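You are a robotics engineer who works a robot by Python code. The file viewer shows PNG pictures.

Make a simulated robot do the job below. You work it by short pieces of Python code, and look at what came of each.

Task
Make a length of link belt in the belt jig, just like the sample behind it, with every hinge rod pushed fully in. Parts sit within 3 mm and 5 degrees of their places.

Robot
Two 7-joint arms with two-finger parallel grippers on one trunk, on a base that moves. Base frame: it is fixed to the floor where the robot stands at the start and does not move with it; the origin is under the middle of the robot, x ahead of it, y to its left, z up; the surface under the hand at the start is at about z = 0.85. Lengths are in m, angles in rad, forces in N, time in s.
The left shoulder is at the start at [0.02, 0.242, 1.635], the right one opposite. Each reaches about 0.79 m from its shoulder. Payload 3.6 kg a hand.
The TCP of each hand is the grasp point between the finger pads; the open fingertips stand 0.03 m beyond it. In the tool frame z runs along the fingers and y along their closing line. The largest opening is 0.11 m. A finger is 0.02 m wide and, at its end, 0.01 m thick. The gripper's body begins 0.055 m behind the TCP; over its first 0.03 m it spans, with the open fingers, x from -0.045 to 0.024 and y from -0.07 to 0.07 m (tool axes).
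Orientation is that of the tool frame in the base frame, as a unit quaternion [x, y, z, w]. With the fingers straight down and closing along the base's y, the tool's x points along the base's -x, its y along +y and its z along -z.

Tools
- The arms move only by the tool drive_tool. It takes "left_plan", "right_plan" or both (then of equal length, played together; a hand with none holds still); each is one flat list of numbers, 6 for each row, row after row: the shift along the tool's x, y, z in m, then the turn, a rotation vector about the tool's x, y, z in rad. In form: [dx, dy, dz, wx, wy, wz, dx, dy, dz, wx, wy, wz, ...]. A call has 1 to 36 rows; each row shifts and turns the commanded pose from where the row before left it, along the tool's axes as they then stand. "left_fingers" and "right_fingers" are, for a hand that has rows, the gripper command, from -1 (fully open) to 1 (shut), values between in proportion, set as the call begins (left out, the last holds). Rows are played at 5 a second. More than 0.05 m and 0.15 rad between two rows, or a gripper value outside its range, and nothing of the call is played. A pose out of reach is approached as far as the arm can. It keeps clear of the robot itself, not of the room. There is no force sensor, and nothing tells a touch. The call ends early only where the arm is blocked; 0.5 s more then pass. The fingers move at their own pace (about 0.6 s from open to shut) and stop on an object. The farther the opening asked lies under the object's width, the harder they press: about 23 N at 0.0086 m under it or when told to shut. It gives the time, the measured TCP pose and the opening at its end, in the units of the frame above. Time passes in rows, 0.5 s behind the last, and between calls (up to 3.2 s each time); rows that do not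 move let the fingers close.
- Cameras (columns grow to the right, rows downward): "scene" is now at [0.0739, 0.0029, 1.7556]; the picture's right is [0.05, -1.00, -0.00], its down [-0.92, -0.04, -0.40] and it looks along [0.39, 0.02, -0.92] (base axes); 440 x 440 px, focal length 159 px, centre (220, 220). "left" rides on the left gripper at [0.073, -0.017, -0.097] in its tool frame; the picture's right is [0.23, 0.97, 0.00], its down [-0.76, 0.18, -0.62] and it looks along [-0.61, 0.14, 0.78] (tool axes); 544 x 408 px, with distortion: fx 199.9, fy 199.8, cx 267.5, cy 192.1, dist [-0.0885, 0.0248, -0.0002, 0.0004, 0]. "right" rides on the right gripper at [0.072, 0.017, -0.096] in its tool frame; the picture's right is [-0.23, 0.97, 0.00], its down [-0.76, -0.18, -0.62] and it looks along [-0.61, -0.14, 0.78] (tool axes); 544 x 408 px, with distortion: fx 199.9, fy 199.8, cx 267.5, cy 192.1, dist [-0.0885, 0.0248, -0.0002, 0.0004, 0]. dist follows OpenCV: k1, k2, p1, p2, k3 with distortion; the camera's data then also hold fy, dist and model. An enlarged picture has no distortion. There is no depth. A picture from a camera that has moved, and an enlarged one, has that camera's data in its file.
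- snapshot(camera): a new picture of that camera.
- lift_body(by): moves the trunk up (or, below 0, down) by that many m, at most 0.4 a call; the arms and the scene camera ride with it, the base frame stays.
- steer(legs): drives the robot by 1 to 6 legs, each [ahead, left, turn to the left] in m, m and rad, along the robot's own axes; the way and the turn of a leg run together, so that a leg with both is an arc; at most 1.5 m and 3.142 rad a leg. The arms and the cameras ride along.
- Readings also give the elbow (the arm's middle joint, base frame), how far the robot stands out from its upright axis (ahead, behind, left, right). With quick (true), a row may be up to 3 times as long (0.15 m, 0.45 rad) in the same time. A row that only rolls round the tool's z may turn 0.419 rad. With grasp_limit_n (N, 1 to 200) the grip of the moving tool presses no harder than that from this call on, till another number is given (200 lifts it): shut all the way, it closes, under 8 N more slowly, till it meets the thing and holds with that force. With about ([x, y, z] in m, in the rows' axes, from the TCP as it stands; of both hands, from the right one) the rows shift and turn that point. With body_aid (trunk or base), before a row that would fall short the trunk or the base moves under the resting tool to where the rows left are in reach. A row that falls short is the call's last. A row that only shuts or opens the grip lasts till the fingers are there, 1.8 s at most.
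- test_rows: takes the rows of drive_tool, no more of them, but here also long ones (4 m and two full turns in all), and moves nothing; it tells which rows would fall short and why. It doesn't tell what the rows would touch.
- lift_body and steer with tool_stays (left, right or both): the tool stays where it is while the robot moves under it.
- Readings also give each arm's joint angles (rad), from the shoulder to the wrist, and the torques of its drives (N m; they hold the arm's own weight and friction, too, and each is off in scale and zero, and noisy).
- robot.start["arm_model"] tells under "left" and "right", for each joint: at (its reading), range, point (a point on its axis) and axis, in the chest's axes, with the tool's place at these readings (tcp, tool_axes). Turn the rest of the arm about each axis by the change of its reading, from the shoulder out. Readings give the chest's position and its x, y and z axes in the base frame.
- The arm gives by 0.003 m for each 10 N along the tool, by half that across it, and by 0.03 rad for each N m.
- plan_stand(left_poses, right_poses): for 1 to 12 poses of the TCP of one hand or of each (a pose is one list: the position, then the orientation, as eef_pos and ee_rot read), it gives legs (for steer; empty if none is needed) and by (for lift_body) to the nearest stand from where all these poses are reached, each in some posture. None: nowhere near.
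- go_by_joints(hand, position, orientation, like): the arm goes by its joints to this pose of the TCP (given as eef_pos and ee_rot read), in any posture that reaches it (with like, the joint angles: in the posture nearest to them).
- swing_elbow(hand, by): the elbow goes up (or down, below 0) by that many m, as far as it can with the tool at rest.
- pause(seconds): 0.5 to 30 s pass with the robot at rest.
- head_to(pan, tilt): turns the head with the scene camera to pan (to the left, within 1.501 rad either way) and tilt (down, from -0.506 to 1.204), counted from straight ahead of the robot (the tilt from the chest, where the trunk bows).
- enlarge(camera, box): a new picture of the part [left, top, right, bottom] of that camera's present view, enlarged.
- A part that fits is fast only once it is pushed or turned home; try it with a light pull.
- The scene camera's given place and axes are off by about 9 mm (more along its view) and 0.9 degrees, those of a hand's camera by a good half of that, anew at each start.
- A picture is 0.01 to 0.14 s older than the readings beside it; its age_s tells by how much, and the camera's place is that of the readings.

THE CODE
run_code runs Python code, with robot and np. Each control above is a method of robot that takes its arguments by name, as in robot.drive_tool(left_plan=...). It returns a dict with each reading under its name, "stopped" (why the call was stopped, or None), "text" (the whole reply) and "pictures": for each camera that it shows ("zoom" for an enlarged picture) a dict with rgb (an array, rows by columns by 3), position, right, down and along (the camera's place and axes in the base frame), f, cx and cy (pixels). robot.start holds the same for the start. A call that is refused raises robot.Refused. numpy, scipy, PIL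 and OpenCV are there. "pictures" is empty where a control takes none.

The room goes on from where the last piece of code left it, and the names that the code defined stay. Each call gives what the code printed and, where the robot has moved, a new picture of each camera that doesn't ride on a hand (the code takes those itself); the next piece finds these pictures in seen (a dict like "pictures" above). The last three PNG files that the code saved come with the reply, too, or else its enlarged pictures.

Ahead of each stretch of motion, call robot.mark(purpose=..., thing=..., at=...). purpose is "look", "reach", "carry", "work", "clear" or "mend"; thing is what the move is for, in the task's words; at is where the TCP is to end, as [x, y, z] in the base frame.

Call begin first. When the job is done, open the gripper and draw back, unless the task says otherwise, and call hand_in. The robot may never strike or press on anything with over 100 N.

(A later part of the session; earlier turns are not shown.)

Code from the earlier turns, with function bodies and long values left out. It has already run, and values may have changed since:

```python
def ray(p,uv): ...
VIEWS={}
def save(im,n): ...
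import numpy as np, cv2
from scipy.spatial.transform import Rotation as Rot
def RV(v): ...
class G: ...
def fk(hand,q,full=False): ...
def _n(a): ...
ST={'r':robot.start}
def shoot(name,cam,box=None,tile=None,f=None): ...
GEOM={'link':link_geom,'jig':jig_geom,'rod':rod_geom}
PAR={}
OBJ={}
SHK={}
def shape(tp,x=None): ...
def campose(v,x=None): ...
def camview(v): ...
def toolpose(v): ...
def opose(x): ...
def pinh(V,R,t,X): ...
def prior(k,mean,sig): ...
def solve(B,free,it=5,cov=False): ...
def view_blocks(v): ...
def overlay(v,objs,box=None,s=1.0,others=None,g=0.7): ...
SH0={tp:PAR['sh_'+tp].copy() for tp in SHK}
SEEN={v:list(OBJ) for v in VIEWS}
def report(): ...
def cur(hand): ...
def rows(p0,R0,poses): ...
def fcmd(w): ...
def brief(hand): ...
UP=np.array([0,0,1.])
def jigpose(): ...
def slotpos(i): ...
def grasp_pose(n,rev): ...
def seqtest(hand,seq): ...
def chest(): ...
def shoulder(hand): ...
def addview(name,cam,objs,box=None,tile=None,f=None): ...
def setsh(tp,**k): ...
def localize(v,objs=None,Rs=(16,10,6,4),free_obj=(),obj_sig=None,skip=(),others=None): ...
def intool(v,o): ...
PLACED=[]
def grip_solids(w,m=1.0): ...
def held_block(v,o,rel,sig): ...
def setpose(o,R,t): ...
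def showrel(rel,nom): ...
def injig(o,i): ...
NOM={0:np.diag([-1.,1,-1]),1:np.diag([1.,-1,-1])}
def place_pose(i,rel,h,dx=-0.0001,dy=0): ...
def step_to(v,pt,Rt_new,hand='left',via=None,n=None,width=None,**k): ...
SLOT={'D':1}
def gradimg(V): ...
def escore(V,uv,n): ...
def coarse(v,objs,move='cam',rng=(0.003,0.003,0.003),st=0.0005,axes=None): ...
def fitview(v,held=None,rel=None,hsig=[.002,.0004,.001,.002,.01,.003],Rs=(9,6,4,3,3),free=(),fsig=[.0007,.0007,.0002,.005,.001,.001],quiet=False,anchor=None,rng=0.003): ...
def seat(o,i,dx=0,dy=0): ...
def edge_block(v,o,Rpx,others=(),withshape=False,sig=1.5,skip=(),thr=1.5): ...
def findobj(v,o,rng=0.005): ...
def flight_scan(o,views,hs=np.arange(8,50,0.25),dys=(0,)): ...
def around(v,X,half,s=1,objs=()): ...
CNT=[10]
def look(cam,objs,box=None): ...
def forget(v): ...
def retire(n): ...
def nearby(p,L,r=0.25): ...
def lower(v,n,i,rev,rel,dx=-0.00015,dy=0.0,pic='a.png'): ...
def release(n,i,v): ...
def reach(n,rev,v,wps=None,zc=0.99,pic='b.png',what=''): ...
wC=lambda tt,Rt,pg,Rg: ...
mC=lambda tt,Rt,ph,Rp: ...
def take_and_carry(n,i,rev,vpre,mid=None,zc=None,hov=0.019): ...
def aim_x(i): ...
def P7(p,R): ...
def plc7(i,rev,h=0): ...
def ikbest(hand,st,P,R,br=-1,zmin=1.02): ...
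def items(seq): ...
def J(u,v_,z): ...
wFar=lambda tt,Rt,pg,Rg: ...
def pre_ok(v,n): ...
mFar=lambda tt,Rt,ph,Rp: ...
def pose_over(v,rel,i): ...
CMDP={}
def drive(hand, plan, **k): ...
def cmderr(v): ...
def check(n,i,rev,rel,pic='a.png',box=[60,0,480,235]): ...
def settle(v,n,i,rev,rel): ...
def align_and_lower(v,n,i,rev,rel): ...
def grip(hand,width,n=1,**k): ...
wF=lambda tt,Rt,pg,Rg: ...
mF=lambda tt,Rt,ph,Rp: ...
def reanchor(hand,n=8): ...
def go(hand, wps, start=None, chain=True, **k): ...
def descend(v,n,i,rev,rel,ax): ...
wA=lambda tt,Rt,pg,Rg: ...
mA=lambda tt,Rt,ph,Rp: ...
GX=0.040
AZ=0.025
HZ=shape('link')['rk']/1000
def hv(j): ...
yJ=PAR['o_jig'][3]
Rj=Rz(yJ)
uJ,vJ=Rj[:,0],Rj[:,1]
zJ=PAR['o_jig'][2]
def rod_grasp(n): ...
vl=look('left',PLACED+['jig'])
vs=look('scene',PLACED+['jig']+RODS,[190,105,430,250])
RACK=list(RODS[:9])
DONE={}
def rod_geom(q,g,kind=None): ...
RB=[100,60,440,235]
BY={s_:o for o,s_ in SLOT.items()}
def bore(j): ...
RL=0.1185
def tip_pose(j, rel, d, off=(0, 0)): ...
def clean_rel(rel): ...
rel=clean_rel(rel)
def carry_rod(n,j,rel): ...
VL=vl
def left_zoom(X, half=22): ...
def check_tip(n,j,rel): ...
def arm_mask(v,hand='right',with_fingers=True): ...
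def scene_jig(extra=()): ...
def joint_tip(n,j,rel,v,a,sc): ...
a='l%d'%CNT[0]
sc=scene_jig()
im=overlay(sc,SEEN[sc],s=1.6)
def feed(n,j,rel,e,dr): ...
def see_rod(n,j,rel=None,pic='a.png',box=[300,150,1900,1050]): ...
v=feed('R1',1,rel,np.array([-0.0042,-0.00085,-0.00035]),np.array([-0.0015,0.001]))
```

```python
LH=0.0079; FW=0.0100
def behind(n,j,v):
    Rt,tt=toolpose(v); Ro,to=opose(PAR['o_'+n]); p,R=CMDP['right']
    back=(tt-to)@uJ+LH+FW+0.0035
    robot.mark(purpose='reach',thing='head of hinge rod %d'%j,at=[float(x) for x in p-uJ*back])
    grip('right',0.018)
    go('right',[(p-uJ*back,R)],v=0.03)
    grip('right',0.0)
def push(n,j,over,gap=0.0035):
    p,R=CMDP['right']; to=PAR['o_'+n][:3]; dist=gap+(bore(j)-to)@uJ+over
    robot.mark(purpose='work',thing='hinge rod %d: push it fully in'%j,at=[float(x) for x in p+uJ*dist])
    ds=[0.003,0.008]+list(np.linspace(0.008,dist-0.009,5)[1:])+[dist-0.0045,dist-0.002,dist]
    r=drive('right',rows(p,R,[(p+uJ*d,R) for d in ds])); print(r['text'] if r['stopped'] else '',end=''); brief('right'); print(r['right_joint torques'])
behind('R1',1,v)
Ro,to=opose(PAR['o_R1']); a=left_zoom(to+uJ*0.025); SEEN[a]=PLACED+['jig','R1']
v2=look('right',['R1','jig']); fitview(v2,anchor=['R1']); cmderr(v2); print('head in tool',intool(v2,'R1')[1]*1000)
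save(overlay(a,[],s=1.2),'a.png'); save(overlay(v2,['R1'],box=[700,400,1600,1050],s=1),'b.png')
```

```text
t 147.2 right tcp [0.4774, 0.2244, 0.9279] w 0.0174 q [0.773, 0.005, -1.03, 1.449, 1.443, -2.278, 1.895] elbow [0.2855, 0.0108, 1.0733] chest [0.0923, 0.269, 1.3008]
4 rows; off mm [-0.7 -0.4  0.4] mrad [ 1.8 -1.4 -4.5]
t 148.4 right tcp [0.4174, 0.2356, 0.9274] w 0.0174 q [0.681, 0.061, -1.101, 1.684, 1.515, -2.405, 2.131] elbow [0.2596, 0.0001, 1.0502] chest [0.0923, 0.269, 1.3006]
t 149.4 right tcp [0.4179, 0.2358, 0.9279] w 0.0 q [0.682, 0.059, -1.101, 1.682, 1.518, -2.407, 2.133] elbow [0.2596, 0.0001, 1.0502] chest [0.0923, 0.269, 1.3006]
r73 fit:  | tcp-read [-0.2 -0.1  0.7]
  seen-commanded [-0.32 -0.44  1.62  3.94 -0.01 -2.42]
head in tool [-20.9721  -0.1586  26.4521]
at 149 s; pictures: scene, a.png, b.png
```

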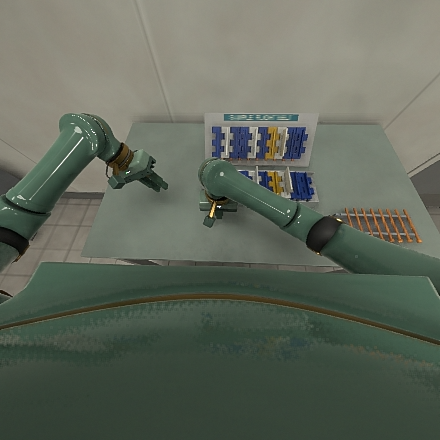

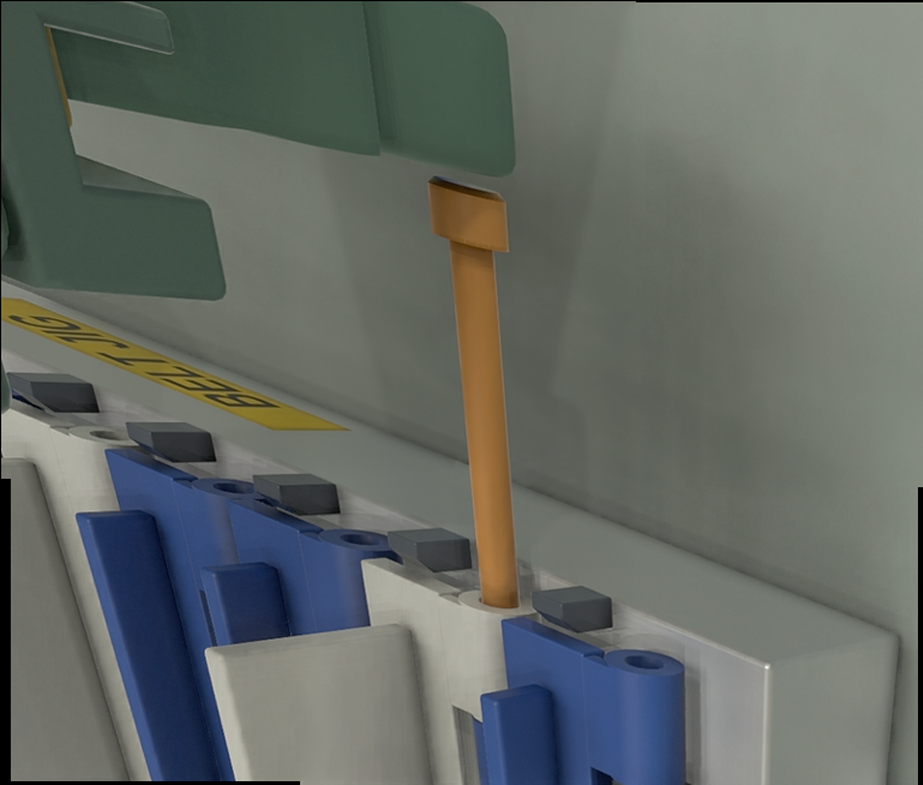

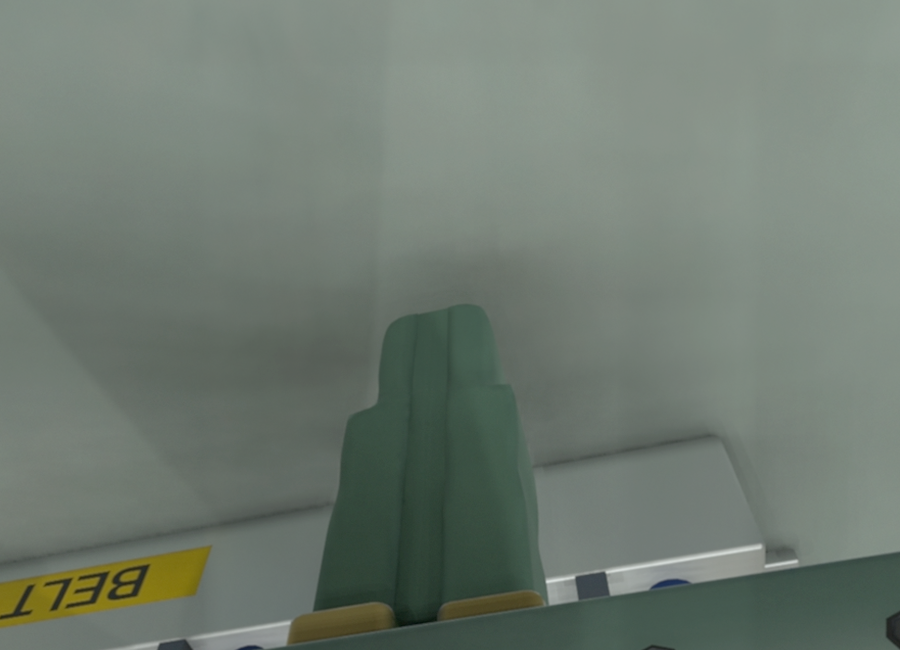

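```python
def push(n,j,over,gap=0.0035,dzz=0.0):
    p,R=CMDP['right']; to=PAR['o_'+n][:3]; dist=gap+(bore(j)-to)@uJ+over
    robot.mark(purpose='work',thing='hinge rod %d: push it fully in'%j,at=[float(x) for x in p+uJ*dist])
    ds=[0.003,0.008]+list(np.linspace(0.008,dist-0.009,5)[1:])+[dist-0.0045,dist-0.002,dist]
    r=drive('right',rows(p,R,[(p+uJ*d+UP*dzz,R) for d in ds])); print(r['text'] if r['stopped'] else '',end=''); brief('right'); print(r['right_joint torques'])
def see_home(n,j):
    nb=[o for o in PLACED if abs(SLOT[o]-j-.5)<4]
    v=look('right',nb+['jig']); fitview(v,free=nb,fsig=[.0005,.0005,.0005,.005,.01,.002]); cmderr(v); Rt,tt=toolpose(v)
    print(' finger face - link face mm',round(((tt+Rt@[-FW,0,AZ])-bore(j))@uJ*1000,2),'(head is 7.9) | links',' '.join('%d:%s'%(SLOT[o],injig(o,SLOT[o])[0].round(1)) for o in sorted(nb,key=SLOT.get) if abs(SLOT[o]-j-.5)<2))
    a=left_zoom(bore(j)); SEEN[a]=PLACED+['jig']; save(around(a,bore(j),(200,140),2.5),'a.png'); forget(v); return v
print(ST['r']['right_joint torques'])
push('R1',1,0.002,gap=0.0033,dzz=-0.0012)
v=see_home('R1',1)
```

```text
[11.92, -4.64, 3.19, 5.61, -0.03, 0.08, -0.08]
t 151.5 right tcp [0.4793, 0.2238, 0.9246] w 0.0 q [0.771, -0.002, -1.023, 1.431, 1.433, -2.267, 1.874] elbow [0.2851, 0.0137, 1.0714] chest [0.0916, 0.2691, 1.3006]
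[17.44, -2.89, 4.64, 5.19, -0.99, -0.19, -0.09]
r74 fit: D:48/51/0.47 W3:4/4/1.44 C:53/56/0.36 B:52/57/0.30 W2:55/59/0.25 jig:233/277/0.42 | tcp-read [0.1 1.7 0.9]
  seen-commanded [-2.69  0.32 -0.29  4.45  5.33 -1.17]
 finger face - link face mm -8.3 (head is 7.9) | links 1:[ 0.2 -0.1  0.2] 2:[ 0.6 -0.1 -0.1] 3:[-0.  -0.1 -0. ]
at 152 s; pictures: scene, a.png
```

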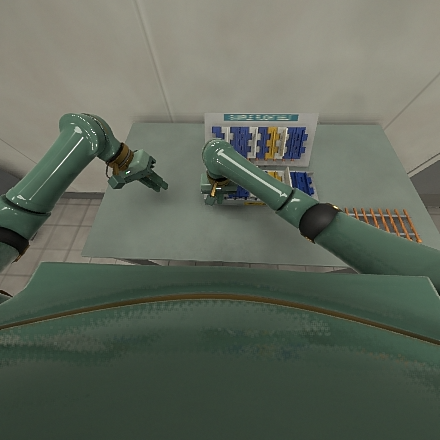

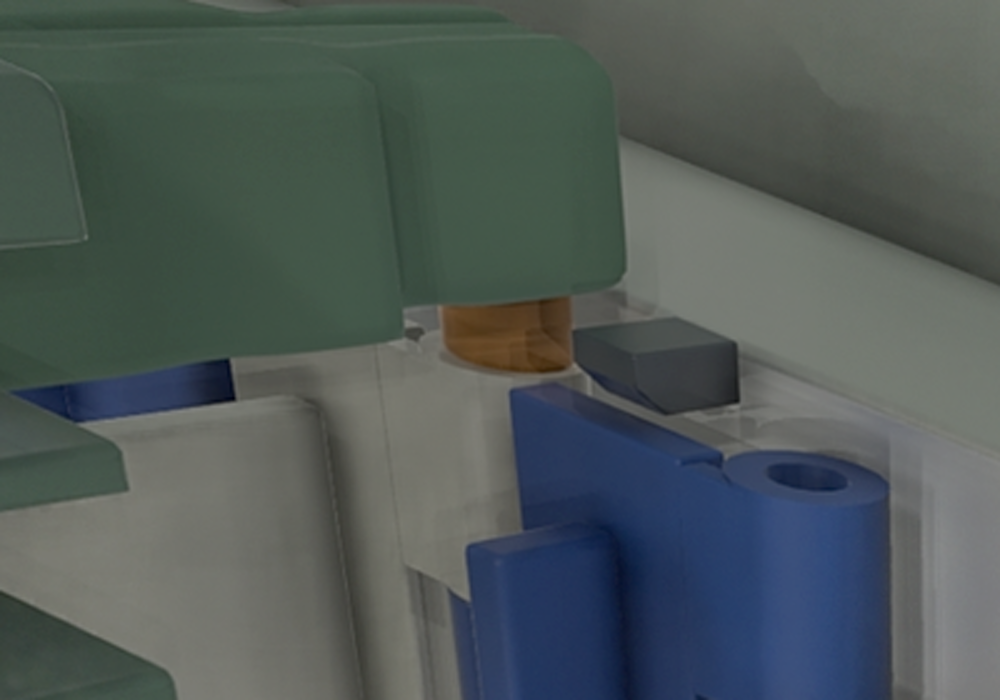

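```python
def head_gap(n,j,a,mask=True):
    V=VIEWS[a]; SEEN[a]=PLACED+['jig']
    if mask:
        im=V['rgb'].astype(np.float32); gm=((im[...,1]>im[...,0]*1.22)&(im[...,1]>im[...,2]*1.12))|(im[...,0]>im[...,2]*1.7); V['mask']=cv2.dilate(gm.astype(np.uint8),np.ones((7,7)))>0
    fitview(a,rng=0.001,Rs=(5,4,3),free=[BY[j],BY[j+1]],fsig=[.0003,.0003,.0002,.003,.003,.002],quiet=True); V.pop('mask',None)
    Rc,tc=campose(a); im=V['rgb'].astype(np.float32); org=cv2.GaussianBlur((im[...,0]-im[...,2])/(im.sum(-1)+30),(0,0),0.6)
    e=bore(j); d=tc-e; a0=np.arctan2(d[2],d@vJ); h=shape('rod')['rh']/1000; S_=np.arange(-5,3,0.05)/1000; out=[]
    for an in a0+np.linspace(-0.3,0.9,13):
        P=e+h*(np.cos(an)*vJ+np.sin(an)*UP)+S_[:,None]*uJ; m=pinh(V,Rc,tc,P).astype(np.float32); pr=cv2.remap(org,m[:,0:1],m[:,1:2],cv2.INTER_LINEAR)[:,0]
        ins=np.where(pr>0.5*(pr.max()+pr[-15:].mean()))[0]; out.append(-S_[ins[-1]]*1000)
    print(' gap under the head (mm)',np.round(np.median(out),2),np.round(out,1)); return np.median(out)
a='l%d'%CNT[0]; head_gap('R1',1,a)
PAR['o_R1']=np.r_[bore(1),yJ,0,0]; SEEN[a].append('R1')
save(np.hstack([around(a,bore(1),(60,50),6,[]),around(a,bore(1),(60,50),6,['R1',BY[2]])]),'a.png')
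```

```text
gap under the head (mm) 0.05 [-0.8 -0.8 -0.6 -0.1  0.   0.   0.1  0.1  0.2  0.2  0.3  0.4  0.5]
at 152 s; pictures: a.png
```

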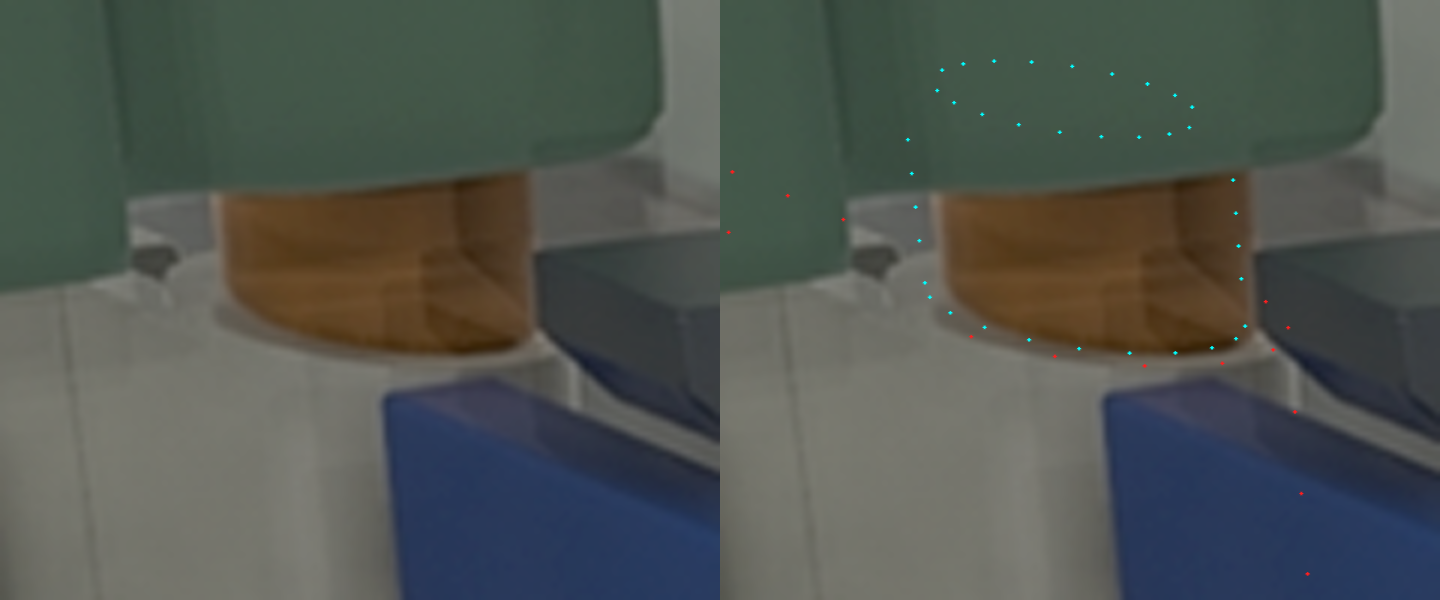

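```python
def arm_mask(v,hand='right'):
    V=VIEWS[v]; Rc,tc=campose(v); c,Rb=chest(); q=ST['r'][hand+'_joint angles']; P,Rt,ax,pt=fk(hand,q,True); pt=pt@Rb.T+c; p,R=cur(hand)
    m=np.zeros(V['rgb'].shape[:2],np.uint8)
    def hull(X):
        if (((X-tc)@Rc)[:,2]<0.02).any(): return
        cv2.fillConvexPoly(m,cv2.convexHull(pinh(V,Rc,tc,X).clip(-9000,9000).astype(np.int32)),1)
    sph=np.array([[a,b,c_] for a in(-1,0,1) for b in(-1,0,1) for c_ in(-1,0,1) if (a,b,c_)!=(0,0,0)],float); sph/=np.linalg.norm(sph,axis=1)[:,None]
    for a,b,r_ in[(pt[3],pt[5],0.046),(pt[5],p-R[:,2]*0.13,0.055),((pt[1]+pt[3])/2,pt[3],0.062)]: hull(np.vstack([a+sph*r_,b+sph*r_]))
    w=ST['r'][hand+'_width']/2
    for bx in[(-.047,.026,-.072,.072,-.12,-.053),(-.011,.011,-w-.014,w+.014,-.06,.031),(.06,.102,.005,.042,-.13,-.09)]:
        hull(np.array([[x,y,z] for x in bx[:2] for y in bx[2:4] for z in bx[4:]])@R.T+p)
    V['mask']=m>0
def scene_jig():
    a=look('scene',PLACED+['jig']+RACK,[196,160,430,248]); PAR['v_'+a]=PAR['v_'+vs].copy(); arm_mask(a); fitview(a,rng=0.002,Rs=(4,3,2,2),quiet=True); return a
DONE['R1']=1; BIAS=np.array([0,0.0008,0.0004])
def fetch(n,j):
    pg,Rg=rod_grasp(n); p,R=CMDP['right']
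    robot.mark(purpose='reach',thing='hinge rod %d'%j,at=[float(x) for x in pg])
    go('right',[(p-uJ*0.025+UP*0.004,None),(pg+UP*0.034,Rg),(pg+vJ*0.0003,Rg,0.014)],width=0.018,blend=0.02)
    seen=RACK+['jig','A','E']
    v=look('right',seen); fitview(v); cmderr(v); rel0=intool(v,n); forget(v); print(' rod in tool',(rel0[1]*1000).round(2))
    assert abs(rel0[1][1])<0.003 and 0.0225<rel0[1][2]<0.0272 and abs(rel0[1][0]-GX)<0.003
    retire(n); RACK.remove(n)
    r=grip('right',0.0); assert 0.005<r['right_width']<0.0072
    v=look('right',RACK[:5]+[n],RB); rel=fitview(v,n,clean_rel(rel0),hsig=[.002,.001,.0003,.001,.002,.01]); showrel(rel,NOM[0]); cmderr(v); forget(v)
    return clean_rel(rel)
def carry_rod(n,j,rel):
    p,R=CMDP['right']; pp,Rp=tip_pose(j,rel,-0.004); pp=pp+Rj@BIAS; back=pp-uJ*0.017
    robot.mark(purpose='carry',thing='hinge rod %d to its bore'%j,at=[float(x) for x in pp])
    top=np.r_[p[:2],pp[2]+0.003]-uJ*0.002
    go('right',[(p+UP*0.012,R),(top,None),(back+UP*0.001,Rp),(pp,Rp,0.008)],blend=0.016,hold=1)
def check_tip(n,j,rel):
    nb=[o for o in PLACED if abs(SLOT[o]-j-.5)<3]
    v=look('right',['jig',n],[100,60,440,235]); r2=fitview(v,n,rel,hsig=[.001,.0005,.0003,.001,.002,.01],quiet=True); showrel(r2,NOM[0]); cmderr(v)
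    Rt,tt=toolpose(v); setpose(n,Rt@rel[0],tt+Rt@rel[1]); Ro,to=opose(PAR['o_'+n]); tip=to+Ro[:,0]*RL
    print(' readings: tip - bore',(Rj.T@(tip-bore(j))*1000).round(2),'dir mrad',(Rj.T@Ro[:,0]*1000)[1:].round(1))
    a=left_zoom(tip-uJ*0.02); SEEN[a]=PLACED+['jig']; arm_mask(a); im=VIEWS[a]['rgb'].astype(np.float32); m0=VIEWS[a]['mask'].copy()
    VIEWS[a]['mask']=m0|(cv2.dilate(((im[...,0]>im[...,2]*1.7)&(im[...,0]>im[...,1]*1.35)).astype(np.uint8),np.ones((7,7)))>0)
    fitview(a,rng=0.001,Rs=(5,4,3),quiet=True); VIEWS[a]['mask']=m0
    sc=scene_jig(); e,dr=joint_tip(n,j,rel,v,a,sc)
    Ro,to=opose(PAR['o_'+n])
    save(np.hstack([around(a,tip-uJ*0.012,(150,110),2.6,[n,BY[j+1]]),around(sc,to+uJ*0.01,(55,55),5.2,[n])]),'b.png')
    for x in(v,a,sc): forget(x)
    return e,dr
p,R=CMDP['right']; robot.mark(purpose='clear',thing='hinge rod 1',at=[float(x) for x in p-uJ*0.01])
drive('right',rows(p,R,[(p-uJ*0.01,R)]))
rel=fetch('R2',2); carry_rod('R2',2,rel); e,dr=check_tip('R2',2,rel)
```

```text
17 rows; off mm [-1.2 -1.2  0.3] mrad [-1.8  2.2 -1.1]
t 155.9 right tcp [0.3192, -0.2274, 0.8996] w 0.0181 q [-0.037, 1.079, -0.192, 1.826, 1.539, -1.721, 0.845] elbow [0.036, -0.2443, 1.1482] chest [0.0921, 0.2687, 1.3009]
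r76 fit: R2:83/83/0.73 R3:64/65/0.42 R4:93/95/0.25 R5:105/105/0.25 R6:99/105/0.23 R7:97/106/0.30 R8:96/104/0.22 R9:92/98/0.14 | tcp-read [ 0.8 -0.4  0.1]
  seen-commanded [-0.11 -1.69  0.35 -0.1   1.9   0.15]
 rod in tool [39.84  1.4  25.43]
t 156.4 right tcp [0.3198, -0.2265, 0.9002] w 0.0058 q [-0.033, 1.079, -0.195, 1.827, 1.541, -1.723, 0.85] elbow [0.036, -0.2443, 1.1482] chest [0.0921, 0.2687, 1.3009]
r77 fit: R3:72/75/0.37 R4:96/101/0.23 R5:95/95/0.20 R6:60/63/0.22 R7:29/29/0.22 R2:57/57/0.54 | tcp-read [ 0.6 -0.5 -0. ]
 in hand mm [40.   -0.13 25.37] mrad [-0.  -1.9 -0.1]
  seen-commanded [ 0.19 -0.74  0.87 -0.64  2.51  0.42]
17 rows; off mm [-0.6 -1.5  1.3] mrad [-0.2  0.1 -1.4]
t 160.2 right tcp [0.4081, 0.1977, 0.9283] w 0.0058 q [0.653, 0.168, -1.072, 1.794, 1.564, -2.44, 2.136] elbow [0.2455, -0.0304, 1.0469] chest [0.0922, 0.2689, 1.3006]
 in hand mm [39.84 -0.17 25.39] mrad [-0.  -2.  -0.3]
  seen-commanded [ 0.18 -1.67  1.74  0.4  -0.59 -1.32]
 readings: tip - bore [-3.8  -0.88  2.19] dir mrad [-1.3  0.6]
 joint: r78/R2:57/0.35 l79/R2:44/0.22 s80/R2:27/0.21
 TIP - bore mm [-3.94 -0.18  1.02] direction mrad [-0.4 -0.2]
at 160 s; pictures: scene, b.png
```

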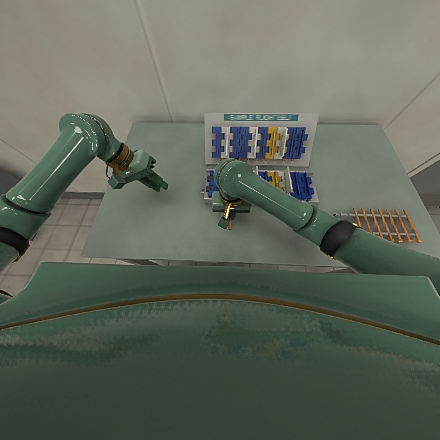

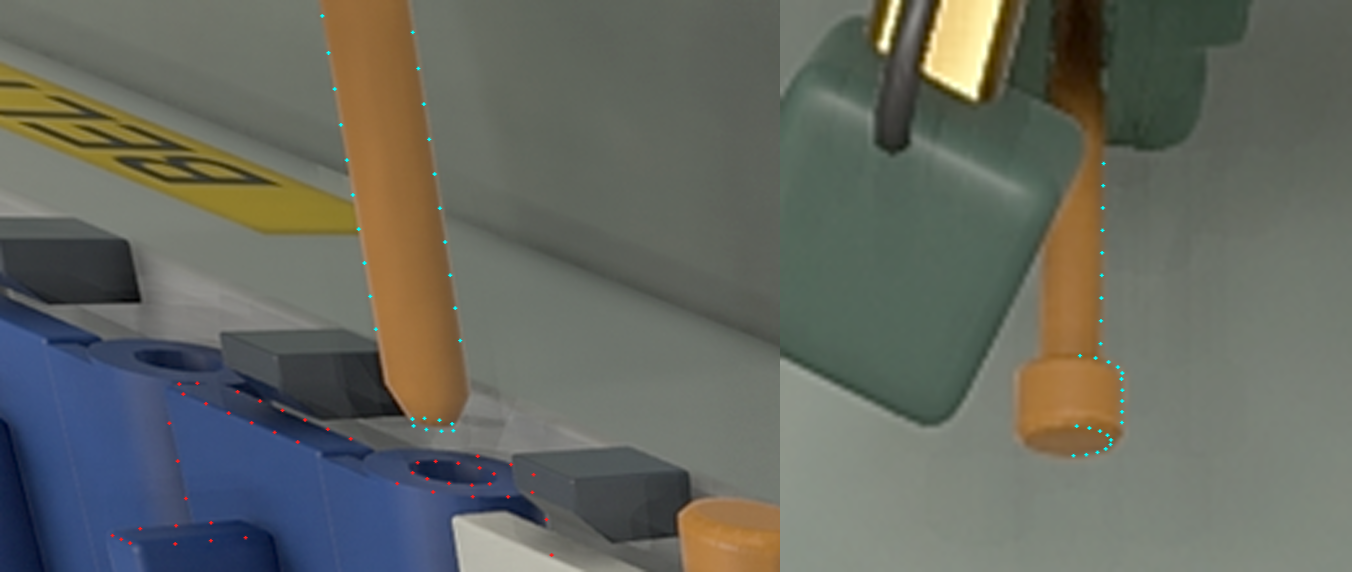

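```python
def fed_ok(v,n,j,rel):
    Ro,to=opose(PAR['o_'+n]); d=Rj.T@(to-bore(j)); r2=intool(v,n)
    assert abs(r2[1][0]-rel[1][0])<0.001 and -0.062<d[0]<-0.056, (d,r2[1])
    for o in(BY[j],BY[j+1]): assert injig(o,SLOT[o])[0][2]<1.5
def push_home(n,j,v,over=0.002):
    Rt,tt=toolpose(v); Ro,to=opose(PAR['o_'+n]); p,R=CMDP['right']
    err=Rj.T@(tt-p)                     # how the hand stands to its command here
    back=(tt-to)@uJ+LH+FW+0.0035
    robot.mark(purpose='reach',thing='head of hinge rod %d'%j,at=[float(x) for x in p-uJ*back])
    grip('right',0.018)
    go('right',[(p-uJ*back,R)],v=0.03)
    grip('right',0.0)
    p0,R=CMDP['right']
    face=J(0.0006-shape('link')['W']/2000,hv(j),zJ+HZ)       # the knuckle's face with the link against the back wall
    end=face-uJ*(LH+FW-over)+UP*(AZ-0.0005)-Rj@err; dist=(end-p0)@uJ; side=end-p0-uJ*dist
    robot.mark(purpose='work',thing='hinge rod %d: push it fully in'%j,at=[float(x) for x in end])
    ds=[0.003,0.008]+list(np.linspace(0.008,dist-0.009,5)[1:])+[dist-0.0045,dist-0.002,dist]
    r=drive('right',rows(p0,R,[(p0+uJ*d+side,R) for d in ds])); print(r['text'] if r['stopped'] else '',end=''); brief('right'); print(' torques',r['right_joint torques'],'side',(Rj.T@side*1000).round(1))
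    nb=[o for o in PLACED if abs(SLOT[o]-j-.5)<4]
    v=look('right',nb+['jig']); fitview(v,free=nb,fsig=[.0005,.0005,.0005,.005,.01,.002],quiet=True); cmderr(v); Rt,tt=toolpose(v); forget(v)
    ff=((tt+Rt@[-FW,0,AZ])-face)@uJ*1000; print(' finger face - link face mm',round(ff,2),'(rod 1: -8.3)')
    a=left_zoom(bore(j)); head_gap(n,j,a); SEEN[a]=PLACED+['jig']; save(around(a,bore(j),(170,100),2.6),'c.png'); forget(a)
    return ff
def retreat(n,j):
    DONE[n]=j; PAR['o_'+n]=np.r_[bore(j),yJ,0,0]
    p,R=CMDP['right']; robot.mark(purpose='clear',thing='hinge rod %d'%j,at=[float(x) for x in p-uJ*0.01]); drive('right',rows(p,R,[(p-uJ*0.01,R)]))
v=feed('R2',2,rel,e,dr); fed_ok(v,'R2',2,rel)
ff=push_home('R2',2,v)
```

```text
t 162.5 right tcp [0.4703, 0.1868, 0.925] w 0.0058 q [0.724, 0.096, -0.976, 1.555, 1.473, -2.339, 1.892] elbow [0.2699, -0.0138, 1.0612] chest [0.0924, 0.269, 1.3002]
r81 fit: D:69/70/0.27 W3:31/31/0.19 B:47/48/0.50 W2:54/57/0.29 F:53/57/0.39 jig:246/294/0.42 R2:57/57/0.77 R1:30/39/1.05 | tcp-read [0.3 1.2 1.2]
 in hand mm [40.04 -0.11 25.37] mrad [ 0.  -8.1  0.5]
  seen-commanded [-0.44 -0.42  0.22  0.4   0.24 -1.22]
 under-head - bore mm [-59.54   0.57  -0.4 ] | links 1:[0.4 0.1 0. ] 2:[ 0.5  0.2 -0.1] 3:[-0.  -0.1 -0. ] 4:[ 0.4  0.1 -0.2]
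t 163.1 right tcp [0.4701, 0.1872, 0.9252] w 0.0177 q [0.724, 0.094, -0.976, 1.555, 1.475, -2.339, 1.894] elbow [0.2699, -0.0138, 1.0612] chest [0.0924, 0.269, 1.3002]
4 rows; off mm [-0.6 -1.   0.1] mrad [-2.3 -1.5 -3.7]
t 164.4 right tcp [0.41, 0.1981, 0.9261] w 0.0177 q [0.639, 0.159, -1.054, 1.784, 1.548, -2.445, 2.119] elbow [0.2453, -0.0282, 1.0465] chest [0.0922, 0.269, 1.3011]
t 164.9 right tcp [0.4102, 0.1983, 0.9256] w 0.0002 q [0.639, 0.159, -1.054, 1.78, 1.546, -2.443, 2.117] elbow [0.2453, -0.0282, 1.0465] chest [0.0922, 0.269, 1.3011]
t 167.0 right tcp [0.4726, 0.1882, 0.9256] w 0.0002 q [0.719, 0.084, -0.96, 1.536, 1.463, -2.337, 1.871] elbow [0.268, -0.0117, 1.061] chest [0.0902, 0.2677, 1.302]
 torques [15.46, -2.99, 4.22, 5.05, -0.86, -0.15, -0.09] side [ 0.  -0.4 -0.4]
  seen-commanded [-2.7   0.29  0.52  1.53  2.18  0.68]
 finger face - link face mm -8.26 (rod 1: -8.3)
 gap under the head (mm) -0.45 [-0.4 -0.4 -0.4 -0.4 -0.5 -0.6 -0.5 -0.5 -0.5 -0.4 -0.4 -0.3 -0.5]
at 167 s; pictures: scene, a.png, c.png
```

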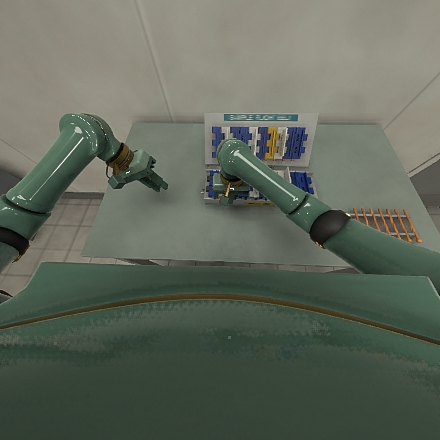

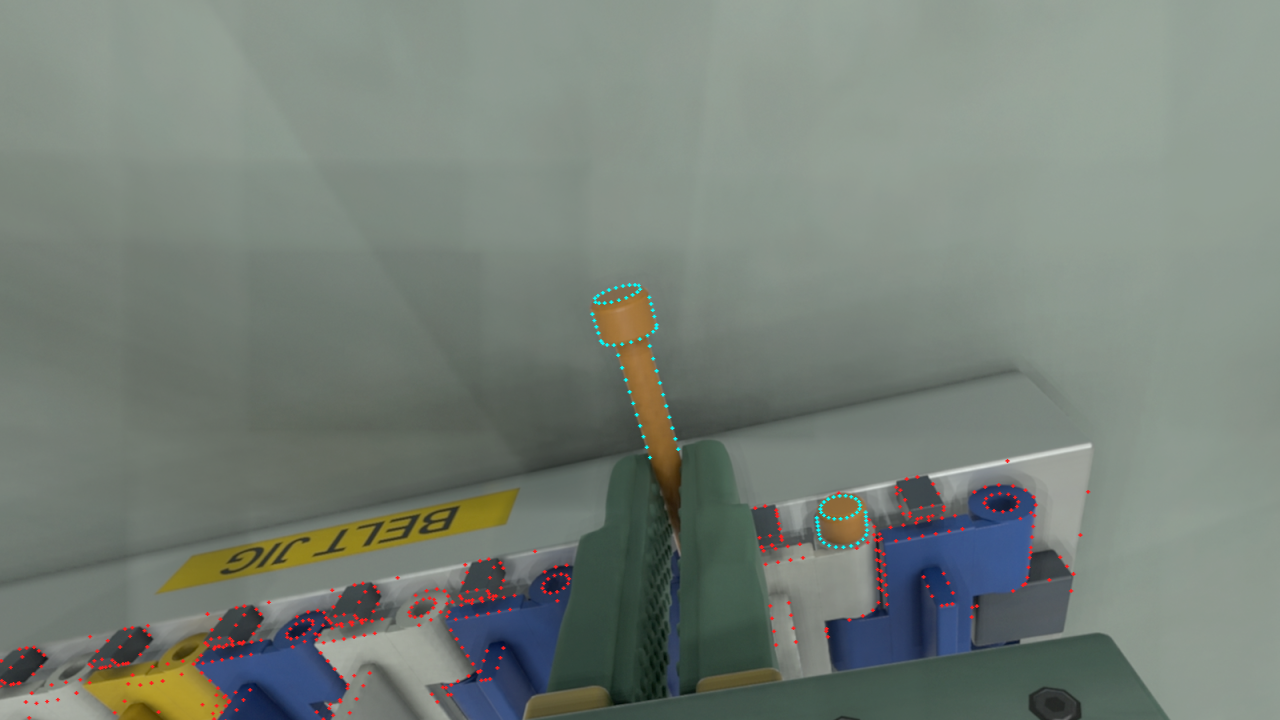

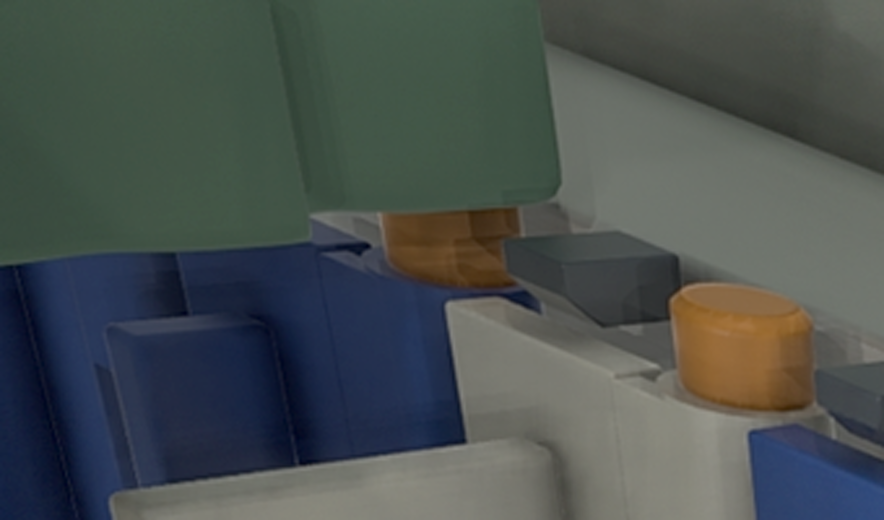

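```python
BIAS=np.array([0,0.0008,-0.0002])
def rod_cycle(j):
    global rel,e,dr,v
    n='R%d'%j; retreat('R%d'%(j-1),j-1)
    rel=fetch(n,j); carry_rod(n,j,rel); e,dr=check_tip(n,j,rel)
    assert -0.0065<e[0]<-0.0015 and abs(e[1])<0.0025 and abs(e[2])<0.0025 and abs(dr).max()<0.015
    v=feed(n,j,rel,e,dr); fed_ok(v,n,j,rel)
    ff=push_home(n,j,v); assert ff>-8.9
rod_cycle(3)
```

```text
16 rows; off mm [-0.9 -0.   0. ] mrad [-1.8  2.2  0.8]
t 171.2 right tcp [0.3141, -0.2569, 0.8993] w 0.0182 q [-0.079, 1.04, -0.079, 1.749, 1.546, -1.751, 0.735] elbow [0.0289, -0.2371, 1.1385] chest [0.0921, 0.2684, 1.3019]
r84 fit: R3:88/88/0.67 R4:65/65/0.39 R5:98/98/0.23 R6:105/105/0.24 R7:99/105/0.26 R8:97/106/0.30 R9:97/104/0.14 | tcp-read [ 0.6 -0.4 -0.4]
  seen-commanded [-0.21 -0.5  -0.42 -0.3   2.07  0.05]
 rod in tool [39.74  0.21 24.67]
t 171.7 right tcp [0.3145, -0.2564, 0.8998] w 0.0056 q [-0.077, 1.04, -0.079, 1.749, 1.548, -1.752, 0.737] elbow [0.0294, -0.2362, 1.1361] chest [0.0921, 0.2686, 1.3019]
r85 fit: R4:73/73/0.27 R5:100/101/0.28 R6:94/94/0.23 R7:62/65/0.22 R8:28/28/0.21 R3:57/57/0.54 | tcp-read [ 0.6 -0.6 -0.6]
 in hand mm [40.12 -0.1  24.6 ] mrad [-0.  -1.9 -4.5]
  seen-commanded [ 0.09 -0.08 -0.11  0.53  2.12 -0.25]
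16 rows; off mm [-1.4 -0.8 -1.1] mrad [-2.2  0.3  0.6]
t 175.1 right tcp [0.4014, 0.161, 0.9245] w 0.0056 q [0.597, 0.257, -1.005, 1.873, 1.574, -2.463, 2.093] elbow [0.2271, -0.0556, 1.0436] chest [0.0924, 0.2686, 1.3014]
 in hand mm [39.98 -0.07 24.66] mrad [-0.  -2.  -1.3]
  seen-commanded [-1.1  -0.05 -0.13 -1.12 -0.38 -1.48]
 readings: tip - bore [-5.1   0.57 -0.3 ] dir mrad [-1.5  0.4]
 joint: r86/R3:57/0.49 l87/R3:44/0.21
 TIP - bore mm [-4.95  0.77 -0.79] direction mrad [-0.7  0.1]
t 177.3 right tcp [0.4656, 0.1493, 0.9266] w 0.0056 q [0.679, 0.18, -0.909, 1.637, 1.503, -2.381, 1.862] elbow [0.2546, -0.039, 1.0526] chest [0.092, 0.2689, 1.3]
r89 fit: D:66/67/0.43 W3:53/54/0.29 C:35/35/0.72 W2:50/51/0.32 F:55/60/0.40 Y:53/57/0.28 jig:232/281/0.41 R3:57/57/0.57 R1:32/39/1.07 R2:37/39/0.69 | tcp-read [ 0.3  0.6 -0.3]
 in hand mm [40.07 -0.11 24.61] mrad [-0.  -6.4 -0.4]
  seen-commanded [-0.18  0.06 -0.17  1.31  0.56 -1.54]
 under-head - bore mm [-58.19  -0.02   0.44] | links 2:[0.4 0.1 0.3] 3:[0.5 0.1 0.2] 4:[ 0.5  0.  -0.2] 5:[ 0.1 -0.5  0.2]
t 178.0 right tcp [0.4654, 0.1496, 0.9269] w 0.0173 q [0.679, 0.18, -0.909, 1.637, 1.503, -2.382, 1.866] elbow [0.2546, -0.039, 1.0526] chest [0.092, 0.2689, 1.3]
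4 rows; off mm [-1.  -1.2 -0.2] mrad [-2.2  0.2 -2. ]
t 179.3 right tcp [0.4045, 0.1593, 0.9262] w 0.0173 q [0.593, 0.255, -0.991, 1.868, 1.573, -2.466, 2.08] elbow [0.2291, -0.0555, 1.0383] chest [0.093, 0.2687, 1.3005]
t 179.8 right tcp [0.4054, 0.1596, 0.9263] w 0.0 q [0.597, 0.255, -0.991, 1.868, 1.576, -2.47, 2.084] elbow [0.2262, -0.057, 1.0404] chest [0.0929, 0.2687, 1.3005]
t 181.9 right tcp [0.4658, 0.1491, 0.9248] w 0.0 q [0.677, 0.176, -0.904, 1.628, 1.499, -2.379, 1.855] elbow [0.2571, -0.0415, 1.0544] chest [0.0903, 0.2687, 1.3]
 torques [15.71, -2.19, 3.94, 4.8, -0.73, -0.05, -0.08] side [-0.  -0.1 -0.4]
  seen-commanded [-2.51  0.16 -0.04  2.2   2.91 -0.73]
 finger face - link face mm -8.35 (rod 1: -8.3)
 gap under the head (mm) -0.1 [-0.1 -0.1 -0.1 -0.1 -0.1 -0.1 -0.1 -0.1 -0.1 -0.   0.   0.  -0. ]
at 182 s; pictures: scene, b.png, a.png, c.png
```

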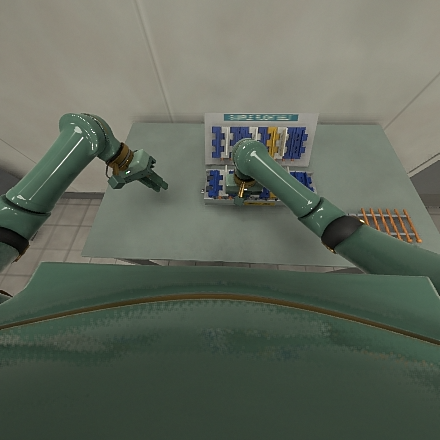

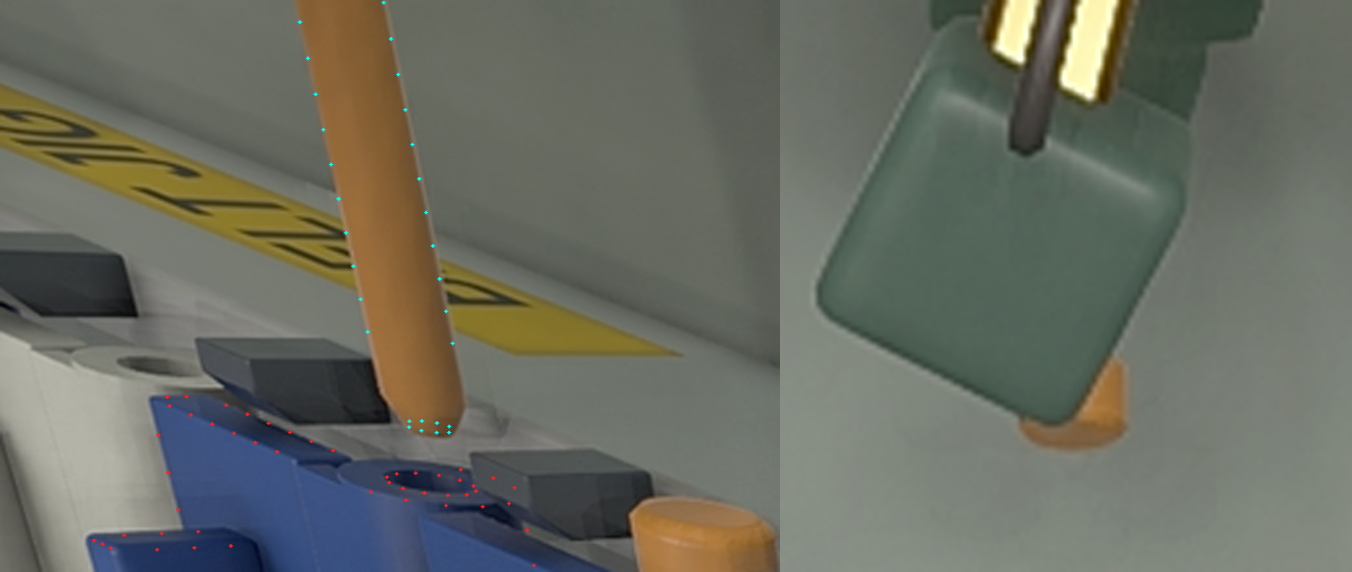

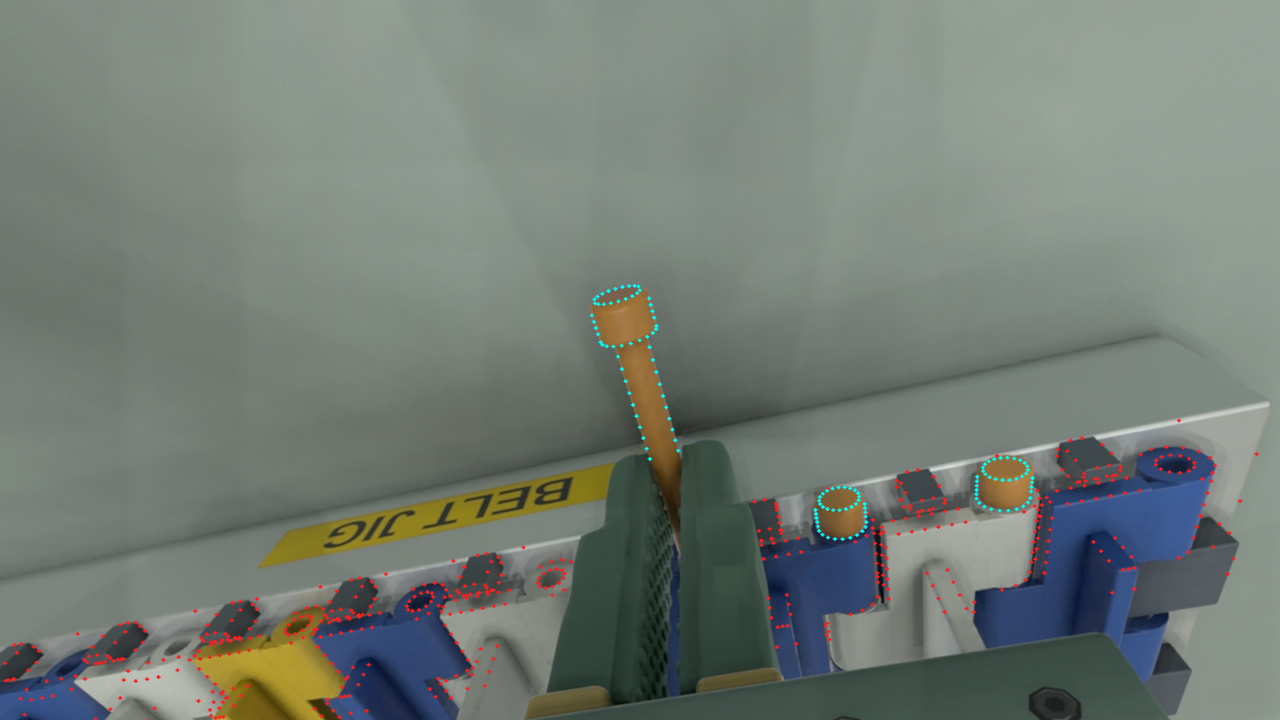

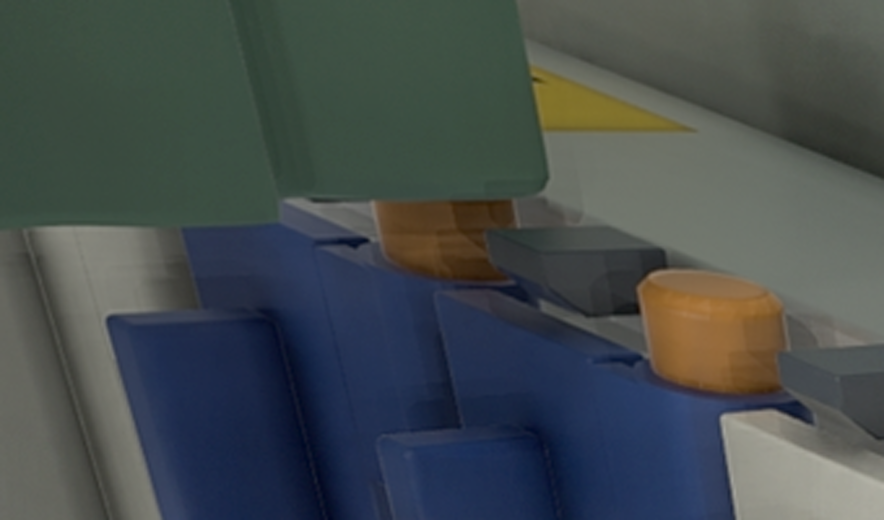

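```python
def front_geom(q,g,kind=None):
    x=q['x']; 
    for z in(q['z0'],q['z1']): g.line([x,q['y0'],z],[x,q['y1'],z],24,'lab')
    for y in(q['y0'],q['y1']): g.line([x,y,q['z0']],[x,y,q['z1']],10,'labe')
    g.line([x,-205,q['zb']],[x,205,q['zb']],40,'foot')
GEOM['front']=front_geom
V=camview('r81'); cs=[]
for uv in[(158,593),(195,541),(519,489),(502,535)]:
    d=Rj.T@ray(V,(uv[0]/.8+300,uv[1]/.8+150))[0]; c=Rj.T@(V['position']-PAR['o_jig'][:3]); cs.append((c+d*(-0.0659-c[0])/d[0])*1000)
cs=np.array(cs); print(cs)
SHK['front']=['x','y0','y1','z0','z1','zb']; PAR['sh_front']=np.array([-65.9,cs[:2,1].mean(),cs[2:,1].mean(),cs[[1,2],2].mean(),cs[[0,3],2].mean(),-44.6]); SH0['front']=PAR['sh_front'].copy()
OBJ['front']=dict(type='front'); PAR['o_front']=PAR['o_jig'].copy()
for R in(8,5,3):
    E=[edge_block(a,'front',R,[],True) for a in('r71','r74','r81','r82','r89','r90') if a in VIEWS]; E=[b for b in E if b]
    solve(E+[prior('sh_front',SH0['front'],[.05,2,2,2,2,2])],['sh_front'],it=3)
print(shape('front'),[(b['v'],len(b['m']),np.median(abs(b['f'](*[PAR[k] for k in b['keys']])/b['w'])).round(2)) for b in E])
for a,n in(('r68','R1'),('r78','R2'),('r86','R3')):
    t0=toolpose(a)[1]; SEEN[a]=['front']; fitview(a,rng=0.002); print(Rj.T@(toolpose(a)[1]-t0)*1000)
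save(overlay('r86',['front'],s=.8),'a.png')
```

```text
[[-65.9    -59.2349 -16.1679]
 [-65.9    -66.1363 -45.4717]
 [-65.9     59.6022 -34.784 ]
 [-65.9     59.7874 -10.5815]]
{'x': np.float64(-65.91274607115822), 'y0': np.float64(-60.39203115608828), 'y1': np.float64(59.51508229553014), 'z0': np.float64(-43.41753762922024), 'z1': np.float64(-16.12658807494944), 'zb': np.float64(-43.4289110972749)} [('r71', 96, np.float64(0.31)), ('r74', 100, np.float64(0.27)), ('r81', 97, np.float64(0.18)), ('r82', 101, np.float64(0.24)), ('r89', 93, np.float64(0.31)), ('r90', 92, np.float64(0.18))]
r68 fit: front:83/101/0.21 | tcp-read [-0.6  0.  -0. ]
[-0.3034 -0.2037 -0.3072]
r78 fit: front:40/48/0.35 | tcp-read [-0.2  0.  -0.2]
[-0.3828 -0.7127  0.2059]
r86 fit: front:35/44/0.37 | tcp-read [0.6 1.1 1.2]
[ 0.3519 -0.0389  0.5343]
at 182 s; pictures: a.png
```

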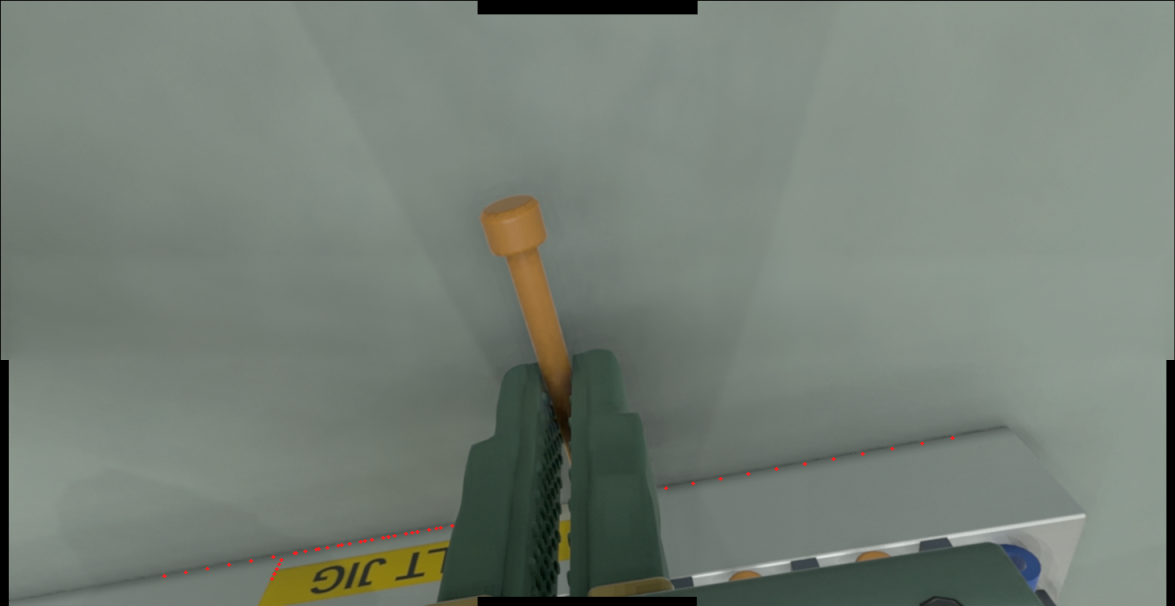

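```python
PAR['sh_front']=np.array([-65.9,-59.8,59.7,-34.8,-10.6,-43.5]); SH0['front']=PAR['sh_front'].copy()
for R in(5,4,3):
    E=[edge_block(a,'front',R,[],True) for a in('r71','r74','r81','r82','r89','r90')]; E=[b for b in E if b]
    solve(E+[prior('sh_front',SH0['front'],[.05,2,2,2,2,2])],['sh_front'],it=3)
print(shape('front'),[(b['v'],len(b['m']),np.median(abs(b['f'](*[PAR[k] for k in b['keys']])/b['w'])).round(2)) for b in E])
SEEN['r68']=['front']; fitview('r68',rng=0.002); save(overlay('r68',['front'],box=[300,650,1700,1140],s=1),'a.png')
def check_tip(n,j,rel):
    v=look('right',['front',n]); r2=fitview(v,n,rel,hsig=[.001,.0005,.0003,.001,.002,.01],rng=0.002); showrel(r2,NOM[0]); cmderr(v)
    Rt,tt=toolpose(v); setpose(n,Rt@rel[0],tt+Rt@rel[1]); Ro,to=opose(PAR['o_'+n]); tip=to+Ro[:,0]*RL
    print(' own camera: tip - bore',(Rj.T@(tip-bore(j))*1000).round(2),'dir mrad',(Rj.T@Ro[:,0]*1000)[1:].round(1))
    a=left_zoom(tip-uJ*0.02); SEEN[a]=PLACED+['jig']; arm_mask(a); im=VIEWS[a]['rgb'].astype(np.float32); m0=VIEWS[a]['mask'].copy()
    VIEWS[a]['mask']=m0|(cv2.dilate(((im[...,0]>im[...,2]*1.7)&(im[...,0]>im[...,1]*1.35)).astype(np.uint8),np.ones((7,7)))>0)
    fitview(a,rng=0.001,Rs=(5,4,3),quiet=True); VIEWS[a]['mask']=m0
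    sc=scene_jig(); e,dr=joint_tip(n,j,rel,v,a,sc)
    Ro,to=opose(PAR['o_'+n])
    save(np.hstack([around(a,tip-uJ*0.012,(150,110),2.6,[n,BY[j+1]]),around(sc,to+uJ*0.01,(55,55),5.2,[n])]),'b.png')
    for x in(v,a,sc): forget(x)
    return e,dr
```

```text
{'x': np.float64(-65.91369215735935), 'y0': np.float64(-60.43081350940792), 'y1': np.float64(59.48657463839635), 'z0': np.float64(-35.62883479229521), 'z1': np.float64(-10.600103499422703), 'zb': np.float64(-43.427071613955825)} [('r71', 72, np.float64(0.3)), ('r74', 75, np.float64(0.26)), ('r81', 73, np.float64(0.17)), ('r82', 77, np.float64(0.28)), ('r89', 69, np.float64(0.28)), ('r90', 69, np.float64(0.17))]
r68 fit: front:64/88/0.18 | tcp-read [-0.6  0.  -0. ]
at 182 s; pictures: a.png
```

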